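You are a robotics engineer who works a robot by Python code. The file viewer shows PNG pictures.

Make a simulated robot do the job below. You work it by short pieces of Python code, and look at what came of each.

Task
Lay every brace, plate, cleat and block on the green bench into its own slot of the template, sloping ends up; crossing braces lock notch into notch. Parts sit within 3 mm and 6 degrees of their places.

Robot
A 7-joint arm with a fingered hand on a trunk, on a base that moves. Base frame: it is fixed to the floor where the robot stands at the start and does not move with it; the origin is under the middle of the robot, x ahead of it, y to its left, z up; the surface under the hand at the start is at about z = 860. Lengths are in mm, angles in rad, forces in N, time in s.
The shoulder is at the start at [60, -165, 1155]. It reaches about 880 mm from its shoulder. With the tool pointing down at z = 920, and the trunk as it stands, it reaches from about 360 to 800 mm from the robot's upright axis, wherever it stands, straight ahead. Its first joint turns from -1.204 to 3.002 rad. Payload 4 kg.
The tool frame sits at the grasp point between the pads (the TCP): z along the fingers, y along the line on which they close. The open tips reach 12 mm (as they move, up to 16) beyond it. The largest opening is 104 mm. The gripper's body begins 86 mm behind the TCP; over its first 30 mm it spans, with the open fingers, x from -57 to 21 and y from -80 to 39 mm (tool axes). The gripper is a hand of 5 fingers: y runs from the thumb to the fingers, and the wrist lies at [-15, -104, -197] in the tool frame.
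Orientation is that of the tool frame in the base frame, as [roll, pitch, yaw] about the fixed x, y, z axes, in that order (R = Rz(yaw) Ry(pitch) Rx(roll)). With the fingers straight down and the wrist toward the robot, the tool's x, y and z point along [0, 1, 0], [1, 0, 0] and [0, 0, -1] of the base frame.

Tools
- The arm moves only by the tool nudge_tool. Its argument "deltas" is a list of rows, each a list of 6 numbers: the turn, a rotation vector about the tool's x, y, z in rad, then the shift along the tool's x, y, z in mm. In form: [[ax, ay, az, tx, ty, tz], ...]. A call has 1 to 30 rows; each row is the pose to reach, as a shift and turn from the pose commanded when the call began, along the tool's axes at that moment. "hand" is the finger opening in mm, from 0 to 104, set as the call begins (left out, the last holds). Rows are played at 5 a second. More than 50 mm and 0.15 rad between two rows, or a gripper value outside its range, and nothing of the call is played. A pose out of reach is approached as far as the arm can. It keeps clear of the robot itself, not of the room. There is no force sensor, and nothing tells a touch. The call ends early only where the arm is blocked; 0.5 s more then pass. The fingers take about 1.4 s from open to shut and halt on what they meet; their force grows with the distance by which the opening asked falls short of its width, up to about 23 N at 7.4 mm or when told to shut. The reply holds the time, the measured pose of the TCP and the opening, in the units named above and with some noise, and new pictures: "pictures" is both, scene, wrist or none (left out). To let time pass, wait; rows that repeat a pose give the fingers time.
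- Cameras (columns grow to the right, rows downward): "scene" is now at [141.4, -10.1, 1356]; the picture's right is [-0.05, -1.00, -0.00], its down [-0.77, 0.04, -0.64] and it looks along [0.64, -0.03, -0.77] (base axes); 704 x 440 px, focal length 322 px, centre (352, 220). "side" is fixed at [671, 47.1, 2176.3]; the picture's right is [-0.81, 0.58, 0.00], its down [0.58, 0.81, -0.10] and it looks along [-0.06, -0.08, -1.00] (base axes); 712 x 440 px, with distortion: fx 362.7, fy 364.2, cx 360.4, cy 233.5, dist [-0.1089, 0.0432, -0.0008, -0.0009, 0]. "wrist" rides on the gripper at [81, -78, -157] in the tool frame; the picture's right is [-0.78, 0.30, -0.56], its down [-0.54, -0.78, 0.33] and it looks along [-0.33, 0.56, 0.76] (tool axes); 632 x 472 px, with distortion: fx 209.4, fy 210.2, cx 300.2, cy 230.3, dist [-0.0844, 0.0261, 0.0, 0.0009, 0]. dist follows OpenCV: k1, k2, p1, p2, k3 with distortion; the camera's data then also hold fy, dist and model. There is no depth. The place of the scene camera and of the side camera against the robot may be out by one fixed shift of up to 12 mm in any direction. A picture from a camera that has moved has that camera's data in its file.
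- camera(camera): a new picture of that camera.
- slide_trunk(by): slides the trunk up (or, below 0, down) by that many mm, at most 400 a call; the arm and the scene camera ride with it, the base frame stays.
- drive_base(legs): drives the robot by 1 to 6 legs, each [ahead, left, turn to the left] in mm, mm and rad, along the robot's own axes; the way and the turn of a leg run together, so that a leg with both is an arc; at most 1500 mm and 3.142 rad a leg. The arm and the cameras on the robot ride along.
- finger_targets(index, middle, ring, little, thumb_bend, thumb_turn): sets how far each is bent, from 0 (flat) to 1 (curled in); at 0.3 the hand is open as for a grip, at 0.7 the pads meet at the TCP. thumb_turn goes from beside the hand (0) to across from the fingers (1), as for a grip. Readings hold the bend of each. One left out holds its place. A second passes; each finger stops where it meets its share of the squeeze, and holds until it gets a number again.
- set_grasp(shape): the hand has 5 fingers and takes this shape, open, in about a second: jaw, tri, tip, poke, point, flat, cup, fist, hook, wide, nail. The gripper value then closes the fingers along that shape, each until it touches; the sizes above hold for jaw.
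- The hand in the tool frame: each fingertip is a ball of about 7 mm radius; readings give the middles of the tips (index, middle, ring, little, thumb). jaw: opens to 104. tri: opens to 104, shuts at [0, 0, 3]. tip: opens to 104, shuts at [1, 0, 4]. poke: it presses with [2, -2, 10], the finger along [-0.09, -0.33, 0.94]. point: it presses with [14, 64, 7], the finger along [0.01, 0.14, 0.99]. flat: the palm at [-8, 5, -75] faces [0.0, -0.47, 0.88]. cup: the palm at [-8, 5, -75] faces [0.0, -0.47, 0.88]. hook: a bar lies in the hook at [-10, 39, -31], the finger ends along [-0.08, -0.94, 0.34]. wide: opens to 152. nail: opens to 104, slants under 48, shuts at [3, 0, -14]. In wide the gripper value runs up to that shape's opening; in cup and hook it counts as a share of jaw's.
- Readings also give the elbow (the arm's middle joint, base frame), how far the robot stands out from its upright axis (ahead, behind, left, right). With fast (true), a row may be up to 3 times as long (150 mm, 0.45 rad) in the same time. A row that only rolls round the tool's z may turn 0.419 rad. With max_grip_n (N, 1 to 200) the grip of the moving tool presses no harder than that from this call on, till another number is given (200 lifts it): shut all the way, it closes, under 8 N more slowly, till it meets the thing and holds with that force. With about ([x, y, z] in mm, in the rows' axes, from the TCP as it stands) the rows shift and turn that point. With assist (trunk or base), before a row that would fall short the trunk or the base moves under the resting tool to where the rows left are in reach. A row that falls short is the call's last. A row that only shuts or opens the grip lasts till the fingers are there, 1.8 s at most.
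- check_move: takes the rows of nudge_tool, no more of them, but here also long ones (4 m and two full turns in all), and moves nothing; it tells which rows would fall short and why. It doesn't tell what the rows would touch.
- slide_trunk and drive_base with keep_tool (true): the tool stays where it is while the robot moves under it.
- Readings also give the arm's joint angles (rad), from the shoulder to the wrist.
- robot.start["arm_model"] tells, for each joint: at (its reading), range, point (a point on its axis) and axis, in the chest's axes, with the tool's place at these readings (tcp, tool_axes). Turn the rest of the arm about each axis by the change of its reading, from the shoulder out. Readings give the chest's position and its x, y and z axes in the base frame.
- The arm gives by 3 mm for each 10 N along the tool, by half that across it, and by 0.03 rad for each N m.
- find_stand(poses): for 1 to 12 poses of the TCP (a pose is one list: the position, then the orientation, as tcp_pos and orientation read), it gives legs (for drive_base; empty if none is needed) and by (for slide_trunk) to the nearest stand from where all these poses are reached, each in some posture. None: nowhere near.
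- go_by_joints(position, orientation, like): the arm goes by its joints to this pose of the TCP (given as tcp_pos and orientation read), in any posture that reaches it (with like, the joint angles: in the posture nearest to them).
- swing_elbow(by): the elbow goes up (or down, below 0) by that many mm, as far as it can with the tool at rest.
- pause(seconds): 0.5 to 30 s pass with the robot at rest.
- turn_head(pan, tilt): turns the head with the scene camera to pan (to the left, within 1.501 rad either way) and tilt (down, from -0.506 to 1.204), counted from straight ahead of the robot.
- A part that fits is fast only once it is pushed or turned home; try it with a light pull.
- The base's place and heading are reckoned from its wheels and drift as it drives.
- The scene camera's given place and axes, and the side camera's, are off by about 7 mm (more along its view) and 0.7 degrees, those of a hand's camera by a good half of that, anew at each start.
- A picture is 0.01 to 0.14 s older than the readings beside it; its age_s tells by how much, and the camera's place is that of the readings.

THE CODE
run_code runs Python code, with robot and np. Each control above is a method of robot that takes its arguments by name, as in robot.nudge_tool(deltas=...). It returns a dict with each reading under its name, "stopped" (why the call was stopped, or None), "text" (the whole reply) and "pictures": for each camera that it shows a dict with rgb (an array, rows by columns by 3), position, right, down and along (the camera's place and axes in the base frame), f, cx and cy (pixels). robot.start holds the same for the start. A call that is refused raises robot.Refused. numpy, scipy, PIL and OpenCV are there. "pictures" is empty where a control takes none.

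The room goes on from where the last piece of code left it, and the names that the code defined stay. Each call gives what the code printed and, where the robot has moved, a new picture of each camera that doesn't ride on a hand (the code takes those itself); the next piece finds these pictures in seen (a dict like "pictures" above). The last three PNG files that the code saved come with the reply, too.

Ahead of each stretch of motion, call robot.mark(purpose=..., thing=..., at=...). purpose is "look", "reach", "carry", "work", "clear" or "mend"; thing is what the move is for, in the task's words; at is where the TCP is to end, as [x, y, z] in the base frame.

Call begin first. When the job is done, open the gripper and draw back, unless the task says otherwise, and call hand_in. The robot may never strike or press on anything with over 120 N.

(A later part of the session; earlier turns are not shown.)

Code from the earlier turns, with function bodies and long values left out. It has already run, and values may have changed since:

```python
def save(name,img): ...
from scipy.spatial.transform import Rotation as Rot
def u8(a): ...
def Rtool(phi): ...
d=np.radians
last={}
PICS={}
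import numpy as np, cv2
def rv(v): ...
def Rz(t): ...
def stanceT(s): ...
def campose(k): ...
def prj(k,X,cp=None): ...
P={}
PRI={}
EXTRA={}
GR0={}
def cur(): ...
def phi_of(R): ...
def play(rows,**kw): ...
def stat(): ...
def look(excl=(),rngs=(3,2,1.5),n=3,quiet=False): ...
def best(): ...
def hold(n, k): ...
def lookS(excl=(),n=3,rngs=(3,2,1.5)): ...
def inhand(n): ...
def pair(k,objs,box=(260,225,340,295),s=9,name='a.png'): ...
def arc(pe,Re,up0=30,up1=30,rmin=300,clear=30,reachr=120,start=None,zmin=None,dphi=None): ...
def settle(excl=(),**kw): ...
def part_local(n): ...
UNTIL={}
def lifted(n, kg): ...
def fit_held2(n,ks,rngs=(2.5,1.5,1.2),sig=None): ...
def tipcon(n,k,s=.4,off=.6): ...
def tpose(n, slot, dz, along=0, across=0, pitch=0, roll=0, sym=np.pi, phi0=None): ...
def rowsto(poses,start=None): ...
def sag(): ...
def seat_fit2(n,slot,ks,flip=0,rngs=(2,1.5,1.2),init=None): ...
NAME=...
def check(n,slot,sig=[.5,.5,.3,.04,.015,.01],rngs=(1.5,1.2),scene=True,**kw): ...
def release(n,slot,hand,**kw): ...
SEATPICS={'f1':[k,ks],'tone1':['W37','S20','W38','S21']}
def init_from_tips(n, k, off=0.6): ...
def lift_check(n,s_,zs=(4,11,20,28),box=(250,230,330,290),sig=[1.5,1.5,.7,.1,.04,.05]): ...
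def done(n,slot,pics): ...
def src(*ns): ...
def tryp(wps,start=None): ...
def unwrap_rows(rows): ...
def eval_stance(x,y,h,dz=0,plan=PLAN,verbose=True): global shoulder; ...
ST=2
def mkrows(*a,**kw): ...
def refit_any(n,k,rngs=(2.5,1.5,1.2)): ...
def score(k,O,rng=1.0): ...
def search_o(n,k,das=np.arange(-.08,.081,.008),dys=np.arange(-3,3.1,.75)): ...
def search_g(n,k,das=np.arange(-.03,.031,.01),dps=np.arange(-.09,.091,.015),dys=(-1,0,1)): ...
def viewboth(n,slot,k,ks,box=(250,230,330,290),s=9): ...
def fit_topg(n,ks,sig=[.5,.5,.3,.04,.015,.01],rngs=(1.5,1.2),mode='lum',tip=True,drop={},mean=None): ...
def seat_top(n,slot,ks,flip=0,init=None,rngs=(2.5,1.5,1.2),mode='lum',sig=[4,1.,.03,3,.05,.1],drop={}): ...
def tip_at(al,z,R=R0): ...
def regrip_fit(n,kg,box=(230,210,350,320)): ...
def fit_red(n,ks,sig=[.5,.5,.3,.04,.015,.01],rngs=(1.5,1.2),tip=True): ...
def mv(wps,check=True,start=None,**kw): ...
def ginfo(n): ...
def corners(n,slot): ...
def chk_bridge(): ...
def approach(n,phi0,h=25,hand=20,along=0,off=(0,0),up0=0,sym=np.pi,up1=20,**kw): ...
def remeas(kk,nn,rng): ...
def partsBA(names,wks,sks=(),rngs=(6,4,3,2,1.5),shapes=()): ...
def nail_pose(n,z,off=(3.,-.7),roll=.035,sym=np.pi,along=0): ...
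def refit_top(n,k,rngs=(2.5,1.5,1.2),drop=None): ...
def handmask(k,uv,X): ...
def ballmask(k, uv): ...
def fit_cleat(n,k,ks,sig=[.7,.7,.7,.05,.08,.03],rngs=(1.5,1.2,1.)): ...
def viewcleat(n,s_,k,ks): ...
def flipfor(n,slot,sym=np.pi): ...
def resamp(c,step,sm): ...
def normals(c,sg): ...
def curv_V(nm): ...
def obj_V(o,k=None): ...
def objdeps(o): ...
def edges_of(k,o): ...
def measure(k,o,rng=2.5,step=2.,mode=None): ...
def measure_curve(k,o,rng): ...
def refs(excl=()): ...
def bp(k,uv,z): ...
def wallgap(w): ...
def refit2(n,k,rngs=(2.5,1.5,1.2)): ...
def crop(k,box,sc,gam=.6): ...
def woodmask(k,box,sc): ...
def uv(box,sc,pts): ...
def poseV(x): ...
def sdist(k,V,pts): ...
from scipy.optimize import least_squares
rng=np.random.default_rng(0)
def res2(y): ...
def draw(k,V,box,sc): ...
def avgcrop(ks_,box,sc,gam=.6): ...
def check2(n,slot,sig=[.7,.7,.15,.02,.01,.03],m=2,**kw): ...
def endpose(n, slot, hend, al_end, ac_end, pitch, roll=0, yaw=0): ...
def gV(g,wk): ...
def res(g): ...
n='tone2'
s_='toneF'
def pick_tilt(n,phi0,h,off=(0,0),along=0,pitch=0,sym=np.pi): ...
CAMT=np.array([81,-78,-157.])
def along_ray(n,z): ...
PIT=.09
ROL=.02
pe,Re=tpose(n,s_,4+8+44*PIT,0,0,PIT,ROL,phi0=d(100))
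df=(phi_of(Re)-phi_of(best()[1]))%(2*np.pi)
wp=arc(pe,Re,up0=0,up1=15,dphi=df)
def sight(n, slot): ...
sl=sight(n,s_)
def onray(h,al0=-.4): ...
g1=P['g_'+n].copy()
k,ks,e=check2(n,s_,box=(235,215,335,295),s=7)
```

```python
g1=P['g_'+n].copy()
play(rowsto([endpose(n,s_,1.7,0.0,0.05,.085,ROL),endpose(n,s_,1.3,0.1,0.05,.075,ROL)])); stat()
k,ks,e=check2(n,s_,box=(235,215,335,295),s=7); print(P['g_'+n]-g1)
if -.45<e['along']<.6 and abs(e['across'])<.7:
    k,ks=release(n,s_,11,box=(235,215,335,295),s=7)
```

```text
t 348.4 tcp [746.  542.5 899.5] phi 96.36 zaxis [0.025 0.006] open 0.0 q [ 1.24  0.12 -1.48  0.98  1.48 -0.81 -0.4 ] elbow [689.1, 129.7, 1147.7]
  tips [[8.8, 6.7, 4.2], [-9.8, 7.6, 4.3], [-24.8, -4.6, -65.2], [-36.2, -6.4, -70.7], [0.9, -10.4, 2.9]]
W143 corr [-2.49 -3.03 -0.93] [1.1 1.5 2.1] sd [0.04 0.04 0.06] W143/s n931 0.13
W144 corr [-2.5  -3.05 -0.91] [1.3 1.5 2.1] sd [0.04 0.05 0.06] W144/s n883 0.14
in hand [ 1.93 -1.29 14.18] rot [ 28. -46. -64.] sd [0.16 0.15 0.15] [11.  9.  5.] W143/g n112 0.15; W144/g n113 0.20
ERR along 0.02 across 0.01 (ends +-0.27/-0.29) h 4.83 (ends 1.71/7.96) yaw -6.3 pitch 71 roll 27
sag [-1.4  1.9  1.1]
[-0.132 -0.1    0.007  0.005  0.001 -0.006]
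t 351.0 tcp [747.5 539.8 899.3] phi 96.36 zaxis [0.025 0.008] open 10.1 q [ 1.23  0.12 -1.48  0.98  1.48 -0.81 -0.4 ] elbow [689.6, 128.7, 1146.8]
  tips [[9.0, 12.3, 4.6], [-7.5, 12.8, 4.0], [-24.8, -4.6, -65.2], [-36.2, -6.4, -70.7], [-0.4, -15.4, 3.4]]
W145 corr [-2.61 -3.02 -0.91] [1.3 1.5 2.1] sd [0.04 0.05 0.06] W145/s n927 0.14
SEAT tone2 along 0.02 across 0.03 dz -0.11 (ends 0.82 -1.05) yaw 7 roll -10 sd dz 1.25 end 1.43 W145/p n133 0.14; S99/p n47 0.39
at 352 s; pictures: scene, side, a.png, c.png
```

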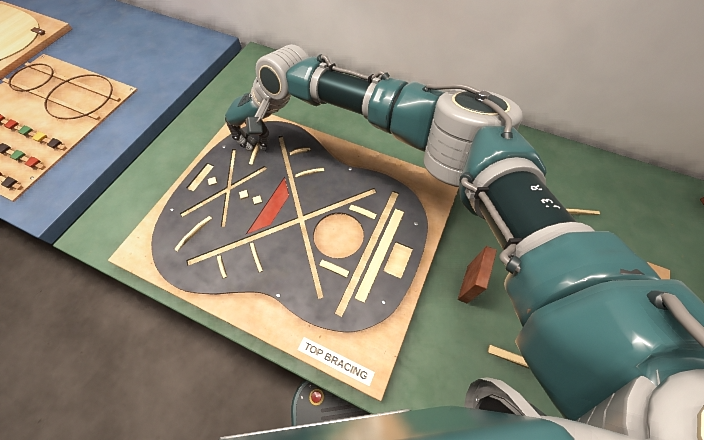

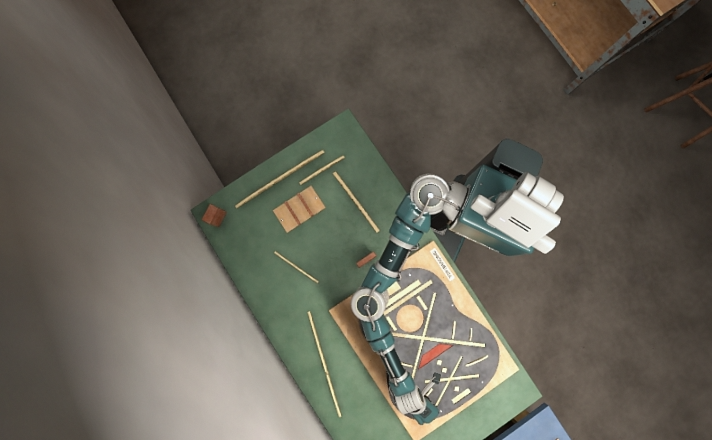

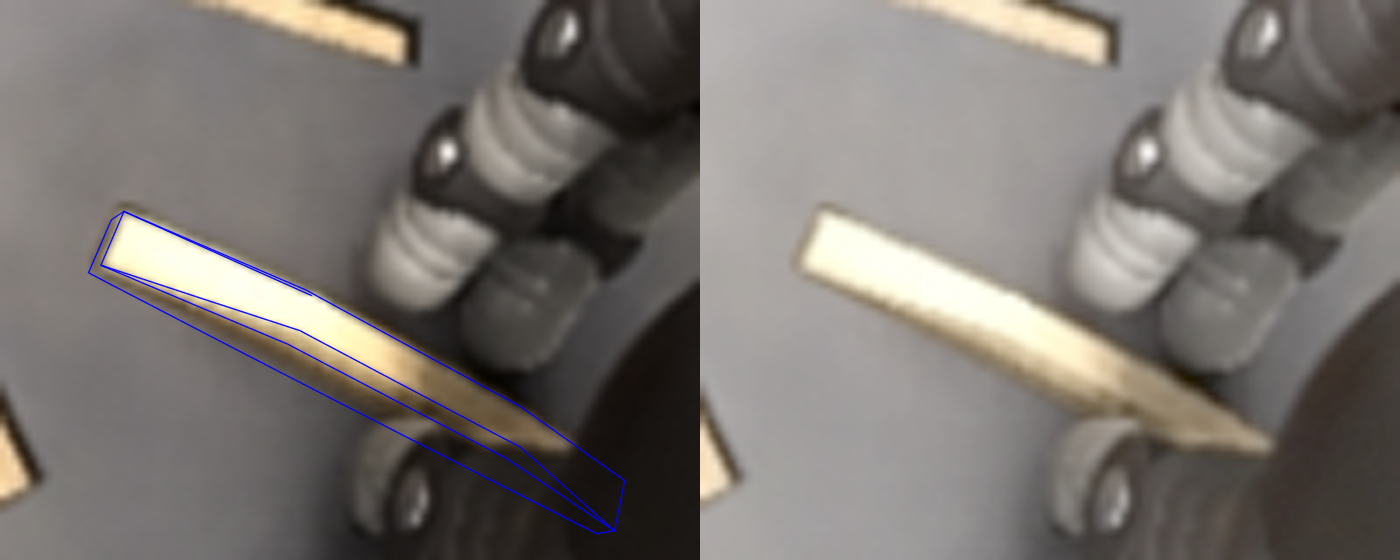

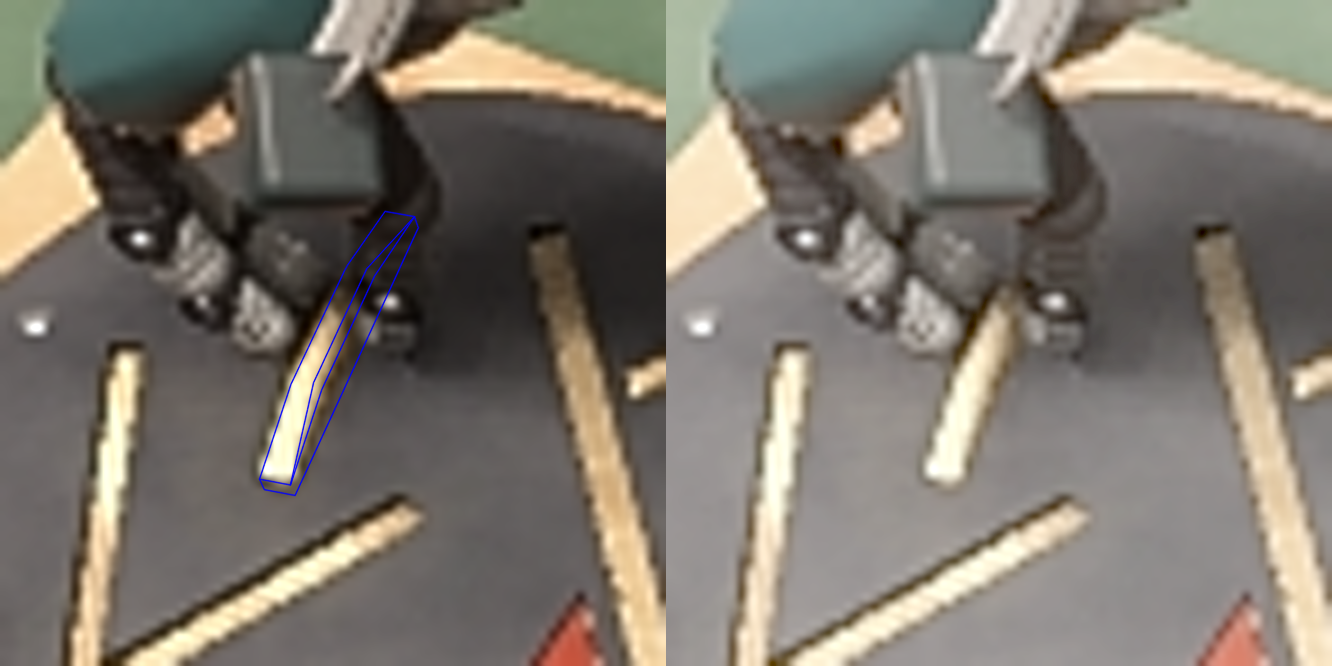

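```python
done(n,s_,[k,ks]); 
def cross(a,b):
    A=P['s_'+a];B=P['s_'+b]; u=np.array([np.cos(A[2]),np.sin(A[2])]); v=np.array([np.cos(B[2]),np.sin(B[2])]); t=np.linalg.solve(np.c_[u,-v],B[:2]-A[:2]); print(a,A,b,B,'t',t,'at',A[:2]+t[0]*u,'angle',np.degrees(A[2]-B[2])); return t
cross('x1','x2'); cross('X1','X2')
for q in ('xa','xb','XA','XB','T'): print(q,P['o_'+q],P['h_'+q],part_local(q)[:4].tolist())
def bestviews(q,m=4):
    o=P['o_'+q]; c=np.array([o[0],o[1],868]); out=[]
    for kk_ in PICS:
        if kk_[0] not in 'W': continue
        R_,pos=campose(kk_); u=np.ravel(prj(kk_,c)); dist=np.linalg.norm(pos-c)
        if 10<u[0]<620 and 10<u[1]<460 and (c-pos)@PICS[kk_]['along']>0: out.append((round(dist),kk_,u.round()))
    return sorted(out,key=lambda a:a[0])[:m]
for q in ('xa','xb','XA','XB'): print(q,bestviews(q,8))
```

```text
x1 [636.92  543.243  -2.689 195.92    7.578] x2 [623.546 543.781   2.617 196.12    9.855] t [ 7.516 -7.641] at [630.161 539.956] angle -304.0215676147248
X1 [647.07  384.801  -2.463 390.896   9.141] X2 [601.882 386.406   2.39  390.798  11.664] t [ 29.976 -29.914] at [623.737 365.981] angle -278.04961847895237
xa [ 849.106 -103.523    1.928    0.       0.       0.   ] [195.4     7.     12.694   4.751  57.106   0.809   0.639] [[-97.7, -3.5, 0.0], [-97.7, -3.5, 4.7514302590691875], [-40.59436929062207, -3.5, 10.267733053953153], [-40.59436929062207, -2.235382316442204, 12.693947321316566]]
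xb [ 567.035 -345.448   -0.052    0.       0.       0.   ] [195.325   9.     12.502   4.29   57.893   0.813   0.624] [[-97.66227440994807, -4.5, 0.0], [-97.66227440994807, -4.5, 4.289958361411937], [-39.76912707950445, -4.5, 10.169145117901547], [-39.76912707950445, -2.8079563135732175, 12.501935875521081]]
XA [964.04  239.488   1.251   0.      0.      0.   ] [390.2     8.6    14.792   4.052  69.052   0.839   0.798] [[-195.1, -4.3, 0.0], [-195.1, -4.3, 4.051776636916026], [-126.04756972512834, -4.3, 12.415926317329589], [-126.04756972512834, -3.431992002771217, 14.792483978482663]]
XB [ 716.932 -410.153   -0.042    0.       0.       0.   ] [390.2    11.     14.889   4.047  69.548   0.8     0.746] [[-195.1, -5.5, 0.0], [-195.1, -5.5, 4.047494217379319], [-125.55152492558382, -5.5, 11.914617173096804], [-125.55152492558382, -4.100403509816292, 14.88892484028479]]
T [ 533.063 -173.731    1.585    0.       0.       0.   ] [276.1    13.     16.005   3.952  68.838   0.771   0.642] [[-138.05, -6.5, 0.0], [-138.05, -6.5, 3.951536017784504], [-69.21205514101074, -6.5, 12.346360780354807], [-69.21205514101074, -4.175602420049185, 16.004803506087743]]
xa [(149, 'W88', array([162., 265.])), (151, 'W80', array([ 56., 443.])), (163, 'W87', array([164., 266.])), (168, 'W79', array([ 73., 404.])), (176, 'W81', array([ 82., 414.])), (179, 'W89', array([161., 273.])), (254, 'W40', array([243., 122.])), (264, 'W39', array([238., 128.]))]
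xb [(203, 'W58', array([ 11., 312.])), (258, 'W48', array([249., 122.])), (269, 'W47', array([246., 126.])), (277, 'W49', array([240., 138.])), (316, 'W71', array([392., 288.])), (321, 'W30', array([399., 284.])), (327, 'W70', array([380., 287.])), (332, 'W29', array([390., 286.]))]
XA [(347, 'W80', array([341., 134.])), (352, 'W79', array([341., 135.])), (361, 'W81', array([329., 146.])), (399, 'W68', array([381., 292.])), (400, 'W83', array([341., 119.])), (405, 'W85', array([350., 128.])), (406, 'W84', array([345., 128.])), (407, 'W82', array([337., 128.]))]
XB [(267, 'W71', array([319., 192.])), (280, 'W70', array([311., 196.])), (290, 'W72', array([303., 203.])), (383, 'W40', array([422., 276.])), (390, 'W39', array([414., 274.])), (396, 'W41', array([406., 279.])), (398, 'W48', array([288.,  66.])), (407, 'W47', array([284.,  70.]))]
at 352 s; pictures: none, as the robot has not moved
```

```python
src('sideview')
def rect(k,q,plane,al=(-40,40),sc=8,sgn=None):
    o=P['o_'+q]; u=np.array([np.cos(o[2]),np.sin(o[2]),0]); v=np.array([-u[1],u[0],0]); c=np.array([o[0],o[1],P['bz'][0]+o[3]]); h=P['h_'+q]
    pos=campose(k)[1]; sg=np.sign((pos-c)@v); a=np.arange(al[0],al[1],1/sc)
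    if plane=='side': b=np.arange(22,-5,-1/sc); X=c+sg*v*h[1]/2+a[None,:,None]*u+b[:,None,None]*np.array([0,0,1.])
    else: b=np.arange(13.5,-13.5,-1/sc); X=c+[0,0,h[2]]+a[None,:,None]*u+b[:,None,None]*v
    U=np.array(prj(k,X.reshape(-1,3))).reshape(*X.shape[:2],2).astype(np.float32)
    im=cv2.remap(PICS[k]['rgb'],U[...,0],U[...,1],cv2.INTER_CUBIC); im=u8(255*(im/255.)**.7).copy()
    for t in range(int(al[0]),int(al[1]),5): cv2.line(im,(int((t-al[0])*sc),0),(int((t-al[0])*sc),14 if t%10==0 else 7),(255,0,0) if t else (0,0,255),1)
    cv2.putText(im,'%s %s %s sg%d'%(q,k,plane,sg),(3,im.shape[0]-5),0,.5,(255,255,255),1); return im
rows_=[np.hstack([rect('W88','xa','top'),rect('W88','xa','side')]),np.hstack([rect('W80','xa','top'),rect('W80','xa','side')]),np.hstack([rect('W40','xa','top'),rect('W40','xa','side')]),
       np.hstack([rect('W48','xb','side'),rect('W49','xb','side')]),np.hstack([rect('W58','xb','side'),rect('W71','xb','side')])]
save('a.png',np.vstack(rows_))
rows_=[np.hstack([rect('W80','XA','top',(-50,50),6),rect('W80','XA','side',(-50,50),6)]),np.hstack([rect('W83','XA','top',(-50,50),6),rect('W68','XA','side',(-50,50),6)]),np.hstack([rect('W71','XB','side',(-50,50),6),rect('W70','XB','side',(-50,50),6)]),np.hstack([rect('W40','XB','side',(-50,50),6),rect('W48','XB','side',(-50,50),6)])]
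save('b.png',np.vstack(rows_))
```

```text
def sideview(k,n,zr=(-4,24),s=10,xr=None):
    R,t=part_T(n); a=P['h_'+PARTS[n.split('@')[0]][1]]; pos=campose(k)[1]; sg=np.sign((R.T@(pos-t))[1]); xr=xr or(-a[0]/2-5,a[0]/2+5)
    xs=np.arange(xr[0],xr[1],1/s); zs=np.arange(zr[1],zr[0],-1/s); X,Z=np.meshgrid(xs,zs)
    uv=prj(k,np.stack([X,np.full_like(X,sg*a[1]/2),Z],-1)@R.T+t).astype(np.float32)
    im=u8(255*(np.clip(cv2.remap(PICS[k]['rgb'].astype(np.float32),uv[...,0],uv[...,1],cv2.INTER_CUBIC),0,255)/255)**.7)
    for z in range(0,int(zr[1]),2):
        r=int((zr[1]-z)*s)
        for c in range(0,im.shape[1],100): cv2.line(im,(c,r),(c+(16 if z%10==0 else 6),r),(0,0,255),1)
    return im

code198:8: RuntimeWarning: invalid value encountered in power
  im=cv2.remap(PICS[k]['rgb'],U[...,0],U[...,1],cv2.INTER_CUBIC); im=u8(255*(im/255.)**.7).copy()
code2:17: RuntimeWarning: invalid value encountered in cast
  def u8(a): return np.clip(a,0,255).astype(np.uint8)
at 352 s; pictures: a.png, b.png
```

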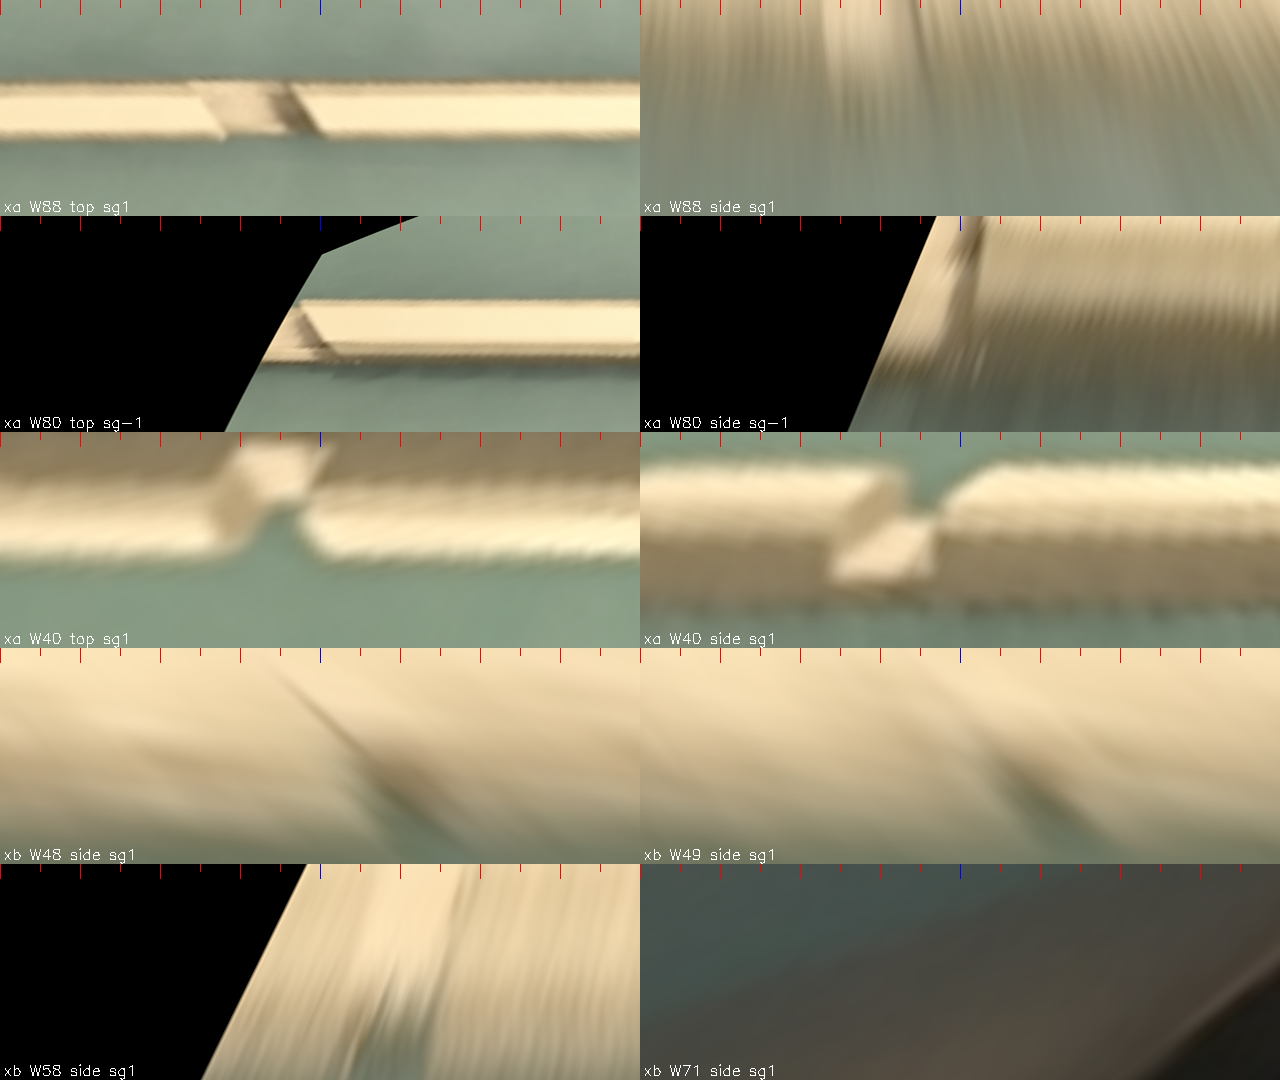

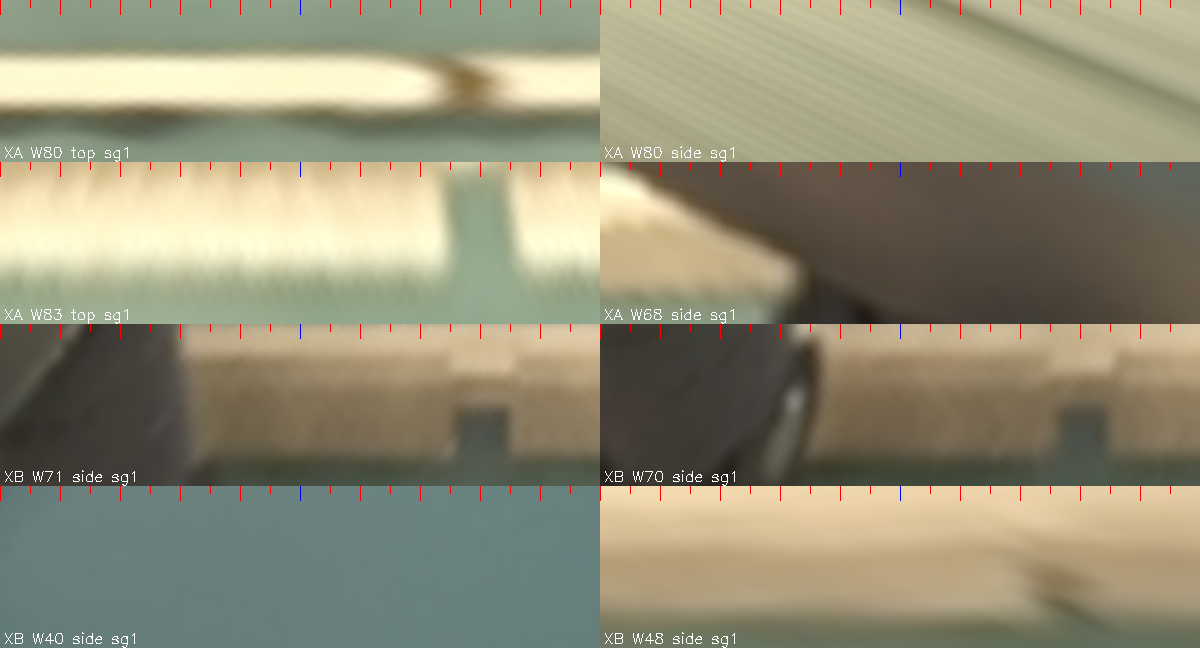

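```python
am=robot.start['arm_model']
print(am if not isinstance(am,dict) else {a:(b if a!='joints' else [(j['at'],j['range']) for j in b]) for a,b in am.items()})
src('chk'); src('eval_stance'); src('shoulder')
def topose(p,R):
    Rs,ts=stanceT(ST); return list(Rs.T@(p-ts))+list(Rot.from_matrix(Rs.T@R).as_euler('xyz'))
o=P['o_xa']; s=P['s_x1']
for a,b in ((20.5,-64.1),(200.5,115.9)):
    A_=topose(np.r_[o[:2],875],Rtool(d(a))); B_=topose(np.r_[s[:2],897],Rtool(d(b)))
    for L_ in ([A_],[B_],[A_,B_]):
        r=robot.find_stand(poses=L_); print(a,b,len(L_),r['text'][:300])
```

```text
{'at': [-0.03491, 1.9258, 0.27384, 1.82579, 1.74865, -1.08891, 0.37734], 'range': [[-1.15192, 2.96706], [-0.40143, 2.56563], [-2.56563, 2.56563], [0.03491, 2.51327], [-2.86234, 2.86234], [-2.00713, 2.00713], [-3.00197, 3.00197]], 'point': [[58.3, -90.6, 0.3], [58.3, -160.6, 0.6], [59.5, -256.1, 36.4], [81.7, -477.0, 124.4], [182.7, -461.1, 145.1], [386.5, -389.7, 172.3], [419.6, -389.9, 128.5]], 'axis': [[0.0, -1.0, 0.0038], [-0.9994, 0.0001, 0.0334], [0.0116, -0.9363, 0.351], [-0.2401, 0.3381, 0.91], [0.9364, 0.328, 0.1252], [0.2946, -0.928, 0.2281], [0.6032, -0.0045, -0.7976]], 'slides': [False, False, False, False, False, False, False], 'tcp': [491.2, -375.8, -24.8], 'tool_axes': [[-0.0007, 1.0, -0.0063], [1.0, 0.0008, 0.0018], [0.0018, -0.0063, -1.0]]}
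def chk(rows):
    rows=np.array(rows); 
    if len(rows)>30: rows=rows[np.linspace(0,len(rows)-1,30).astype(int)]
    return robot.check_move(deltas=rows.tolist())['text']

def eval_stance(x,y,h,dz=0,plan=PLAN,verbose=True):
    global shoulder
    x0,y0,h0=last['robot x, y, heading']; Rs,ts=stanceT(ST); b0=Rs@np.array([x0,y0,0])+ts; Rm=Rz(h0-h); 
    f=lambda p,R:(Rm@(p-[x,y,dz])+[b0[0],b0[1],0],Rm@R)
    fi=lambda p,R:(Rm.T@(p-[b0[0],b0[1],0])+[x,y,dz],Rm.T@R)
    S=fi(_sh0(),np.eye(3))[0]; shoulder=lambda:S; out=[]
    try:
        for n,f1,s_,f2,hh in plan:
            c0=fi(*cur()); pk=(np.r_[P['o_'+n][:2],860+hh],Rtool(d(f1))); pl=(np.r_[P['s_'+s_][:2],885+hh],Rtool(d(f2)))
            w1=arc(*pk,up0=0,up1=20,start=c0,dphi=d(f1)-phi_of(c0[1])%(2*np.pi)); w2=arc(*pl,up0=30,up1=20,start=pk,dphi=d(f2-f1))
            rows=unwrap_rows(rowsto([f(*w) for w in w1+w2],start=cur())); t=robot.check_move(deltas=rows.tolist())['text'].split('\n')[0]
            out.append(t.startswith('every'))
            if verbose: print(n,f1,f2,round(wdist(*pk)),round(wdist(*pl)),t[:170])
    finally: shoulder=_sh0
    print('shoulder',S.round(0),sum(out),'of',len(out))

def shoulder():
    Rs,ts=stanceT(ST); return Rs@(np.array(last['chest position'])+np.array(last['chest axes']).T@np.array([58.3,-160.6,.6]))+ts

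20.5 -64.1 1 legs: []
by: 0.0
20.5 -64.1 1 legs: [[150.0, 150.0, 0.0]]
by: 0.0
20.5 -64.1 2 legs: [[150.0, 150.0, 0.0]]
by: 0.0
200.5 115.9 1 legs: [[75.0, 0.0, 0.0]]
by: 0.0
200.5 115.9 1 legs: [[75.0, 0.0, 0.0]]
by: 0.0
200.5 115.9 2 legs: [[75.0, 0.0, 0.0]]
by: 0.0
at 352 s; pictures: scene, side
```

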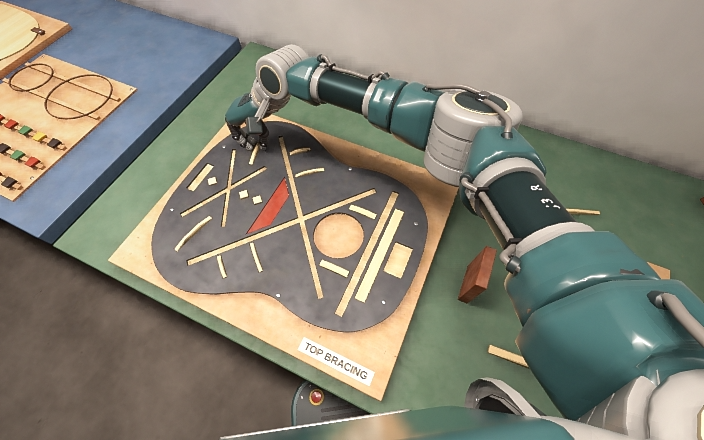

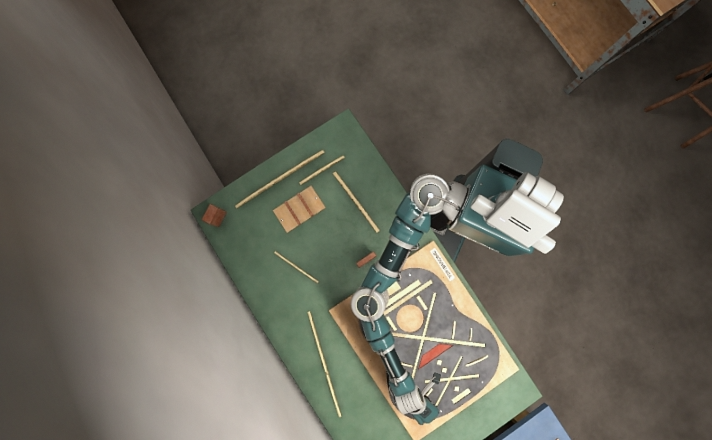

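```python
AX=np.array(am['axis']); AX/=np.linalg.norm(AX,axis=1)[:,None]; PT=np.array(am['point']); Q0=np.array(am['at']); RG=np.array(am['range'])
def fk(q):
    R=np.eye(3); t=np.zeros(3); pts=[]
    for i in range(7):
        pts.append(R@PT[i]+t); Ri=rv(AX[i]*(q[i]-Q0[i])); t=t+R@(PT[i]-Ri@PT[i]); R=R@Ri
    Rs,ts=stanceT(ST); Rc=Rs@np.array(last['chest axes']).T; tc=Rs@np.array(last['chest position'])+ts
    return Rc@(R@np.array(am['tcp'])+t)+tc, Rc@R@np.array(am['tool_axes']).T, np.array(pts)@Rc.T+tc
p_,R_,_=fk(last['joint angles']); print(p_-cur()[0],np.abs(R_-cur()[1]).max())
def ik(p,R,q0,w=.02):
    def f(q):
        a,B,_=fk(q); return np.r_[(a-p)/100,Rot.from_matrix(B.T@R).as_rotvec(),w*(q-q0)*.1]
    r=least_squares(f,np.clip(q0,RG[:,0]+1e-3,RG[:,1]-1e-3),bounds=(RG[:,0],RG[:,1])); return r.x,np.linalg.norm(r.fun[:6])
for ph,xy,z in ((200.5,o[:2],875),(-64.1,s[:2],897)):
    sol=[]
    for i in range(25):
        q,e_=ik(np.r_[xy,z],Rtool(d(ph)),RG[:,0]+rng.random(7)*(RG[:,1]-RG[:,0]))
        sol.append((round(e_,3),q.round(2),fk(q)[2][3].round()))
    sol.sort(key=lambda a:a[0]); print(ph); [print('  ',a) for a in sol[:10]]
pk=(np.r_[o[:2],875],Rtool(d(200.5)))
for df in (104,-256):
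    w1=arc(*pk,up0=20,up1=20,dphi=d(200.5)-phi_of(best()[1])-(2*np.pi if df<0 else 0)); print(df,robot.check_move(deltas=unwrap_rows(rowsto(w1)).tolist())['text'][:600])
```

```text
[-3.567  3.729  1.696] 0.004761912198982143
200.5
   (np.float64(0.0), array([ 1.12,  0.01,  1.49,  1.15,  1.47,  1.81, -1.04]), array([ 677.,  123., 1113.]))
   (np.float64(0.0), array([ 1.22,  0.01,  1.64,  1.15, -1.82, -1.71,  2.12]), array([ 687.,  130., 1141.]))
   (np.float64(0.0), array([ 0.78,  1.06, -0.92,  1.15, -1.76,  2.01,  0.18]), array([ 661., -192., 1142.]))
   (np.float64(0.0), array([ 1.46,  0.08,  2.05,  1.15,  0.92,  1.47, -0.91]), array([ 712.,  119., 1215.]))
   (np.float64(0.0), array([ 1.25,  1.12, -1.7 ,  1.15, -1.41,  1.77,  0.18]), array([ 684., -189., 1206.]))
   (np.float64(0.0), array([ 0.78,  1.06, -0.92,  1.15, -1.76,  2.01,  0.18]), array([ 661., -192., 1142.]))
   (np.float64(0.0), array([ 0.96,  0.04,  1.23,  1.15, -1.41, -1.99,  2.1 ]), array([ 661.,  102., 1071.]))
   (np.float64(0.0), array([ 0.94,  0.05,  1.2 ,  1.15, -1.38, -2.01,  2.11]), array([ 659.,   98., 1067.]))
   (np.float64(0.0), array([ 0.78,  1.06, -0.92,  1.15,  1.38, -2.01, -2.96]), array([ 661., -192., 1142.]))
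   (np.float64(0.0), array([ 1.17,  0.01,  1.57,  1.15, -1.75, -1.76,  2.11]), array([ 683.,  127., 1129.]))
-64.1
   (np.float64(0.207), array([ 1.25, -0.4 , -1.57,  0.68, -2.13,  1.82, -0.43]), array([ 575.,  266., 1162.]))
   (np.float64(0.207), array([ 1.25, -0.4 , -1.57,  0.68, -2.13,  1.82, -0.43]), array([ 575.,  266., 1162.]))
   (np.float64(0.207), array([ 1.25, -0.4 , -1.57,  0.68,  1.01, -1.82,  2.71]), array([ 575.,  266., 1162.]))
   (np.float64(0.207), array([ 1.25, -0.4 , -1.57,  0.68, -2.13,  1.82, -0.43]), array([ 575.,  266., 1162.]))
   (np.float64(0.207), array([ 1.25, -0.4 , -1.57,  0.68,  1.01, -1.83,  2.71]), array([ 575.,  266., 1162.]))
   (np.float64(0.207), array([ 1.25, -0.4 , -1.57,  0.68,  1.01, -1.83,  2.71]), array([ 575.,  266., 1162.]))
   (np.float64(0.207), array([ 1.25, -0.4 , -1.57,  0.68,  1.01, -1.83,  2.71]), array([ 575.,  266., 1162.]))
   (np.float64(0.207), array([ 1.25, -0.4 , -1.57,  0.68,  1.01, -1.82,  2.71]), array([ 575.,  266., 1162.]))
   (np.float64(0.207), array([ 1.25, -0.4 , -1.57,  0.68, -2.13,  1.82, -0.43]), array([ 575.,  266., 1162.]))
   (np.float64(0.207), array([ 1.25, -0.4 , -1.57,  0.68, -2.13,  1.82, -0.43]), array([ 575.,  266., 1162.]))
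104 every row is in reach
fingertips at the last pose, as now bent (base frame): [[842.0, -113.0, 869.0], [835.0, -98.0, 870.0], [845.0, -76.0, 939.0], [842.0, -64.0, 944.0], [865.0, -95.0, 870.0]]
-256 every row is in reach
fingertips at the last pose, as now bent (base frame): [[842.0, -113.0, 869.0], [835.0, -98.0, 870.0], [845.0, -76.0, 939.0], [842.0, -64.0, 944.0], [865.0, -95.0, 870.0]]
at 352 s; pictures: scene, side
```

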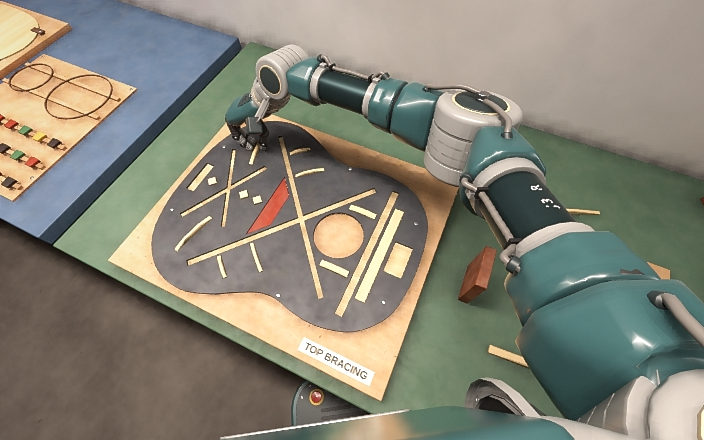

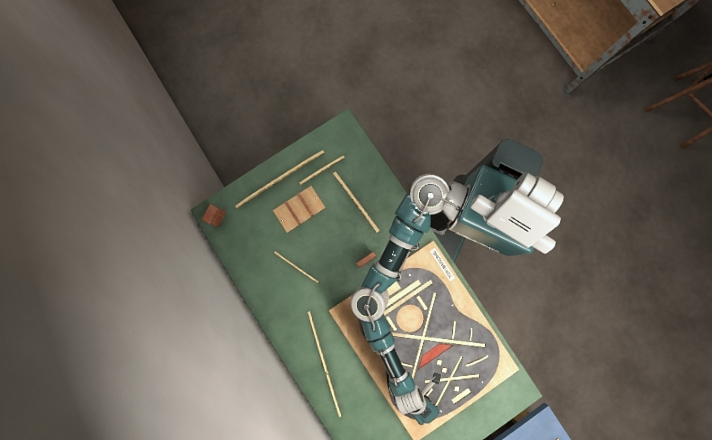

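```python
n='xa'; s_='x1'
def sim(wps,q=None,every=1):
    q=np.array(last['joint angles']) if q is None else q
    for i,(p,R) in enumerate(wps):
        q,e_=ik(p,R,q,.3); 
        if i%every==0 or i==len(wps)-1: J=fk(q)[2]; print(p.round(),'%.0f'%np.degrees(phi_of(R)),q.round(2),'err %.3f'%e_,'elbow',J[3].round(),'wrist',J[6].round())
    return q
pe,Re=pick_tilt(n,d(200.5),28,along=-18); print(pe,np.degrees(phi_of(Re)))
df=(phi_of(Re)-phi_of(best()[1]))%(2*np.pi)
wp=arc(pe,Re,up0=22,up1=18,dphi=df); print(wallgap(wp)); q=sim(wp,every=2)
pl=(np.r_[P['s_x1'][:2]+18*np.array([.9,.44]),910],Rtool(d(115.9)))
w2=arc(*pl,up0=30,up1=15,start=(pe-[0,0,14],Re)); print(wallgap(w2)); q=sim(w2,q,every=2)
print(robot.check_move(deltas=unwrap_rows(rowsto(wp+[(pe-[0,0,15],Re)]+w2)).tolist())['text'][:300])
```

```text
[842.82  -86.656 888.087] -159.56051233695743
[280. 264. 247. 233. 221. 210. 202. 188. 175. 164. 154. 144. 120. 120.]
[747. 538. 921.] 96 [ 1.26  0.15 -1.47  1.03  1.49 -0.83 -0.38] err 0.000 elbow [ 696.  125. 1159.] wrist [ 766.  468. 1074.]
[756. 451. 931.] 114 [ 1.22  0.36 -1.37  1.18  1.69 -1.02 -0.8 ] err 0.000 elbow [ 716.   57. 1153.] wrist [ 799.  392. 1084.]
[770. 354. 937.] 131 [ 1.19  0.55 -1.32  1.29  1.84 -1.24 -1.18] err 0.000 elbow [ 724.   -9. 1155.] wrist [ 828.  311. 1091.]
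[784. 249. 941.] 148 [ 1.18  0.73 -1.29  1.35  1.93 -1.47 -1.54] err 0.000 elbow [ 721.  -70. 1163.] wrist [ 853.  224. 1094.]
[801. 137. 945.] 166 [ 1.17  0.9  -1.3   1.37  1.95 -1.7  -1.92] err 0.000 elbow [ 709. -125. 1178.] wrist [ 874.  134. 1098.]
[820.  24. 945.] -177 [ 1.18  1.05 -1.34  1.35  1.86 -1.89 -2.34] err 0.000 elbow [ 692. -171. 1194.] wrist [ 891.   43. 1099.]
[843. -87. 906.] -160 [ 1.13  1.15 -1.42  1.25  1.65 -1.9  -2.87] err 0.000 elbow [ 675. -199. 1197.] wrist [ 904.  -48. 1059.]
[843. -87. 888.] -160 [ 1.11  1.13 -1.43  1.22  1.64 -1.87 -2.89] err 0.000 elbow [ 677. -194. 1190.] wrist [ 904.  -48. 1041.]
[120. 144. 160. 174. 189. 206. 226. 247. 266. 284. 305. 328. 352. 352.]
[843. -87. 904.] -160 [ 1.13  1.14 -1.42  1.25  1.65 -1.9  -2.87] err 0.000 elbow [ 676. -198. 1196.] wrist [ 904.  -48. 1057.]
[816.  26. 948.] -174 [ 1.19  1.05 -1.35  1.38  1.85 -1.9  -2.37] err 0.000 elbow [ 693. -171. 1196.] wrist [ 885.   48. 1102.]
[786. 139. 949.] 172 [ 1.19  0.89 -1.33  1.42  1.94 -1.74 -1.96] err 0.000 elbow [ 711. -122. 1180.] wrist [ 859.  145. 1102.]
[756. 252. 944.] 158 [ 1.19  0.71 -1.32  1.41  1.94 -1.53 -1.6 ] err 0.000 elbow [ 722.  -63. 1164.] wrist [ 827.  239. 1098.]
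[723. 360. 940.] 144 [ 1.2   0.51 -1.34  1.35  1.86 -1.32 -1.27] err 0.000 elbow [ 723.    4. 1153.] wrist [ 790.  330. 1093.]
[689. 460. 934.] 130 [ 1.21  0.3  -1.38  1.26  1.74 -1.12 -0.95] err 0.000 elbow [ 710.   75. 1148.] wrist [ 746.  415. 1087.]
[653. 551. 925.] 116 [ 1.23  0.08 -1.44  1.1   1.58 -0.95 -0.61] err 0.000 elbow [ 682.  146. 1150.] wrist [ 698.  494. 1078.]
[653. 551. 910.] 116 [ 1.21  0.07 -1.45  1.08  1.58 -0.93 -0.64] err 0.000 elbow [ 679.  147. 1142.] wrist [ 698.  494. 1063.]
every row is in reach
fingertips at the last pose, as now bent (base frame): [[639.0, 560.0, 904.0], [653.0, 569.0, 905.0], [676.0, 561.0, 974.0], [688.0, 564.0, 979.0], [659.0, 539.0, 905.0]]
at 352 s; pictures: scene, side
```

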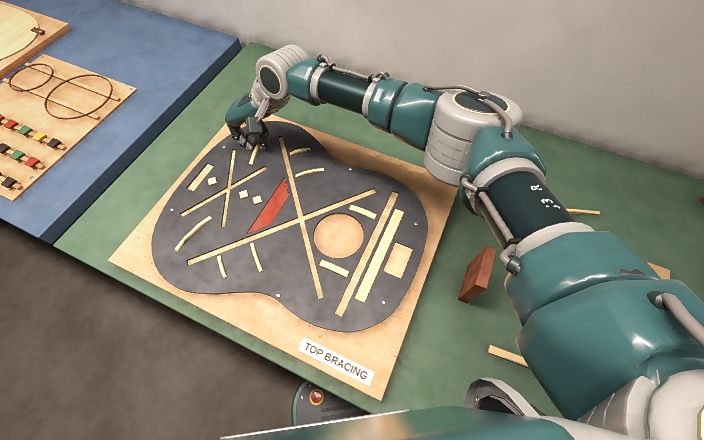

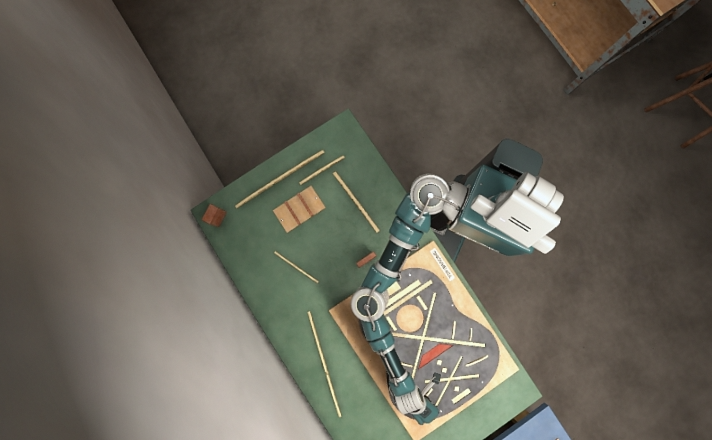

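```python
robot.mark(purpose='reach',thing=NAME[n],at=list(pe-[0,0,14]))
mv(wp,hand=17); stat(); k=settle(excl=[n]); UNTIL[n]=list(PICS); o0=P['o_'+n].copy(); PRI['o_'+n][0][:]=o0; PRI['o_'+n][1][:3]=[1.5,1.5,.02]; refit2(n,k); print('off',(best()[0]-pe).round(2))
pair(k,[('p',n)],(150,150,390,350),3)
ks=lookS(excl=[n]); seat_fit2('tone2','toneF',SEATPICS['tone2']+[ks]); save('b.png',crop(ks,(180,110,330,230),7,.8))
```

```text
24 rows
t 356.8 tcp [843.1 -84.6 885.9] phi -159.65 zaxis [-0.003  0.005] open 14.2 q [ 1.08  1.12 -1.38  1.25  1.63 -1.88 -2.85] elbow [677.2, -199.2, 1188.0]
  tips [[8.3, 16.2, 4.0], [-8.6, 15.8, 4.7], [-24.9, -7.0, -53.8], [-35.6, -8.9, -62.1], [-0.3, -17.3, 3.8]]
W146 corr [ 0.07 -3.35  1.71] [ 1.3 -0.9  5.2] sd [0.15 0.13 0.22] W146/p n630 0.38
refit xa [1.939 1.294 0.004] W146/p n230 0.22
off [2.09 1.65 1.27]
SEAT tone2 along -0.11 across 0.38 dz 0.64 (ends 0.69 0.60) yaw -3 roll -9 sd dz 1.02 end 1.01 W145/p n132 0.13; S99/p n48 0.35; S100/p n59 0.40
at 357 s; pictures: scene, side, a.png, b.png
```

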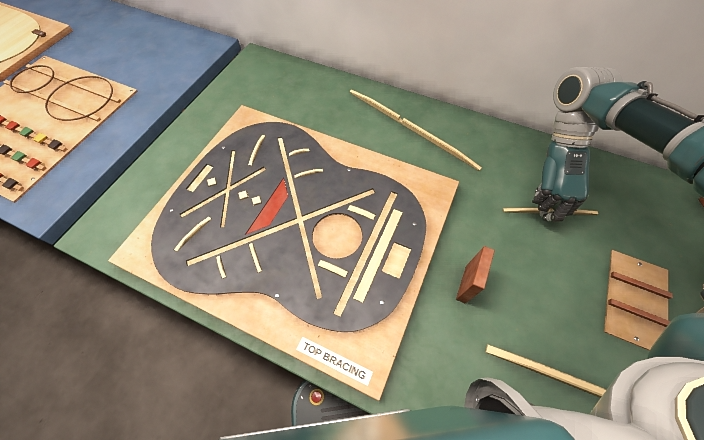

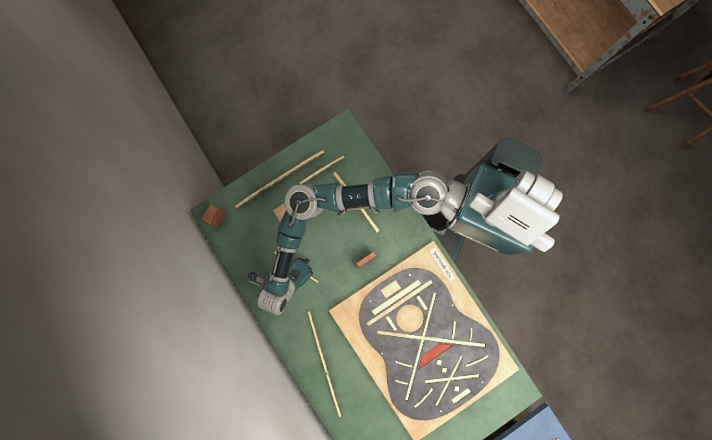

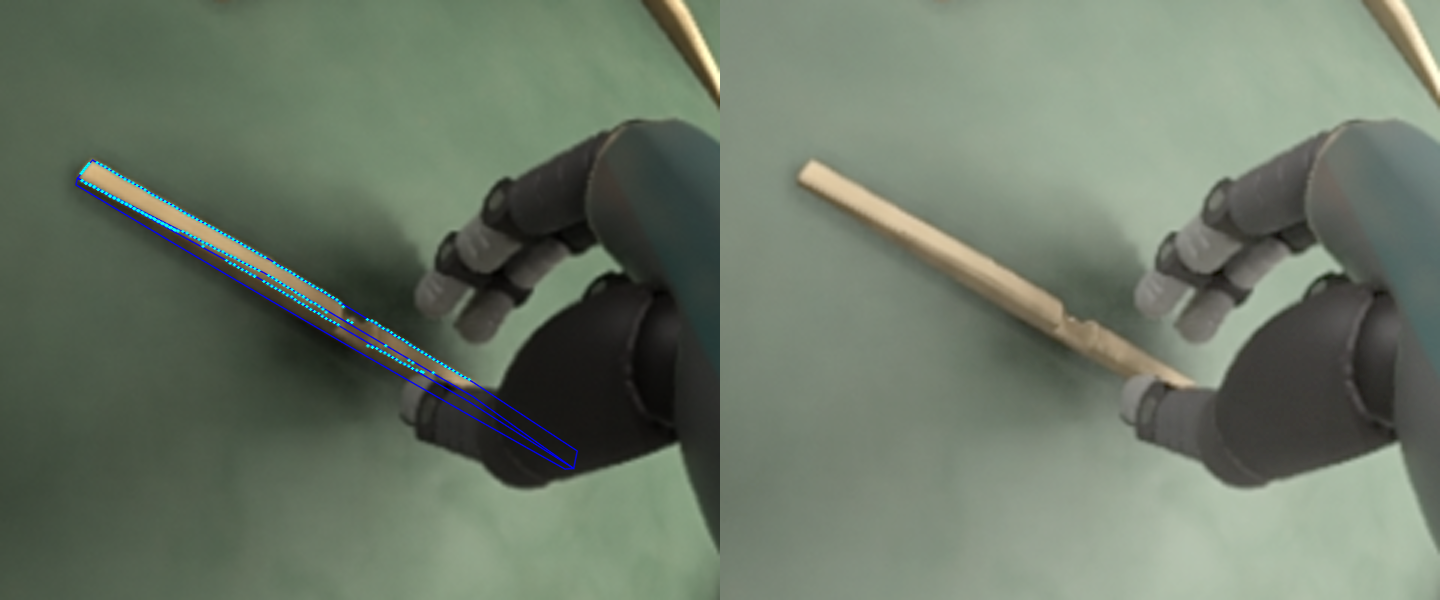

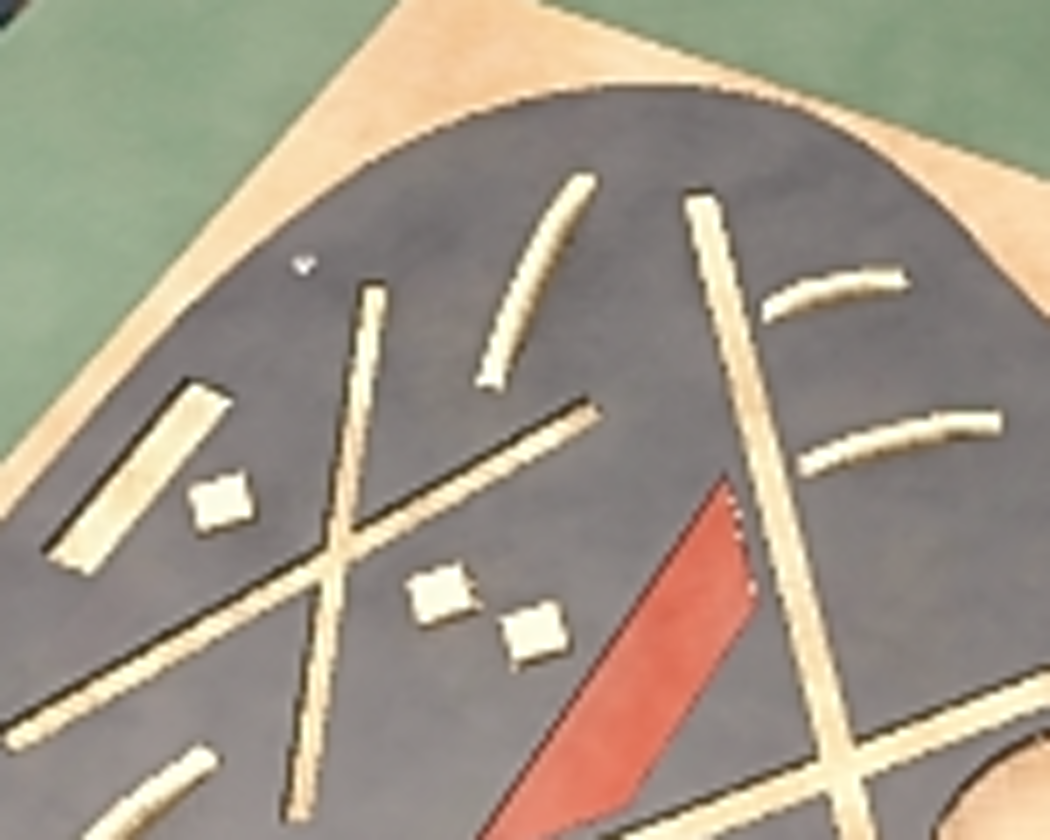

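```python
def grip2(n,h,along=0,pitch=0,off=(0,-.5),force=8,box=(150,150,390,350),hmax=None,close=True):
    pe,Re=pick_tilt(n,phi_of(best()[1]),h,off=off,along=along,pitch=pitch)
    mv([(pe+[0,0,6],Re),(pe,Re)],vmax=7,rad=0); s0=sag()
    k=settle(excl=[n]); refit2(n,k,(2,1.5,1.2)); pe,Re=pick_tilt(n,phi_of(best()[1]),h,off=off,along=along,pitch=pitch); dv=best()[0]-pe; print('off',dv.round(2),'sag',s0.round(1))
    if dv[2]>(hmax or 1.2) and s0[2]<1.4: play(rowsto([(best()[0]-[0,0,dv[2]-.3],best()[1])]))
    if not close: return k
    play([[0,0,0,0,0,0]],hand=0,max_grip_n=force); stat(); print('sag',sag().round(1))
    kg=look(excl=[n]); o=P['o_'+n].copy(); PRI['o_'+n][0][:]=o; PRI['o_'+n][1][:3]=[1.5,1.5,.06]
    search_o(n,kg,das=np.arange(-.09,.091,.006),dys=np.arange(-3,3.1,.75)); refit2(n,kg,(2,1.5,1.2)); hold(n,kg)
    print('in hand',P['g_'+n][:3],Rot.from_matrix(GR0[n]).as_euler('xyz')); pair(kg,[('p',n)],box,720//(box[2]-box[0]),'b.png'); lifted(n,kg); P['o_'+n][:]=o; return kg
kg=grip2(n,13.0,along=-19)
```

```text
4 rows
W147 corr [ 1.64 -3.3   2.11] [2.1 2.1 6.7] sd [0.16 0.13 0.22] W147/p n582 0.38; W147/s n13 0.70
refit xa [-0.057  0.144  0.001] W147/p n243 0.18
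off [ 0.86 -0.49  0.86] sag [-0.4 -0.   1.4]
t 359.4 tcp [843.4 -82.7 872.2] phi -159.77 zaxis [ 0.005 -0.002] open 6.1 q [ 1.05  1.1  -1.38  1.22  1.62 -1.85 -2.86] elbow [678.4, -195.1, 1181.0]
  tips [[9.1, 8.5, 3.5], [-8.0, 8.2, 3.7], [-24.9, -7.0, -53.8], [-35.9, -8.7, -61.8], [0.3, -13.4, 2.9]]
sag [1.  0.3 1.6]
W148 corr [ 0.56 -2.52  2.78] [0.5 3.9 5.7] sd [0.16 0.13 0.22] W148/p n586 0.42; W148/s n14 0.79
[[182.608  -0.006  -0.75 ]
 [180.548  -0.012  -0.75 ]
 [162.96   -0.018  -1.5  ]
 [154.703  -0.024  -1.5  ]]
refit xa [ 0.2    0.062 -0.006] W148/p n227 0.19
in hand [18.49  -0.297 14.1  ] [-3.139  0.002 -3.131]
at 359 s; pictures: scene, side, b.png
```

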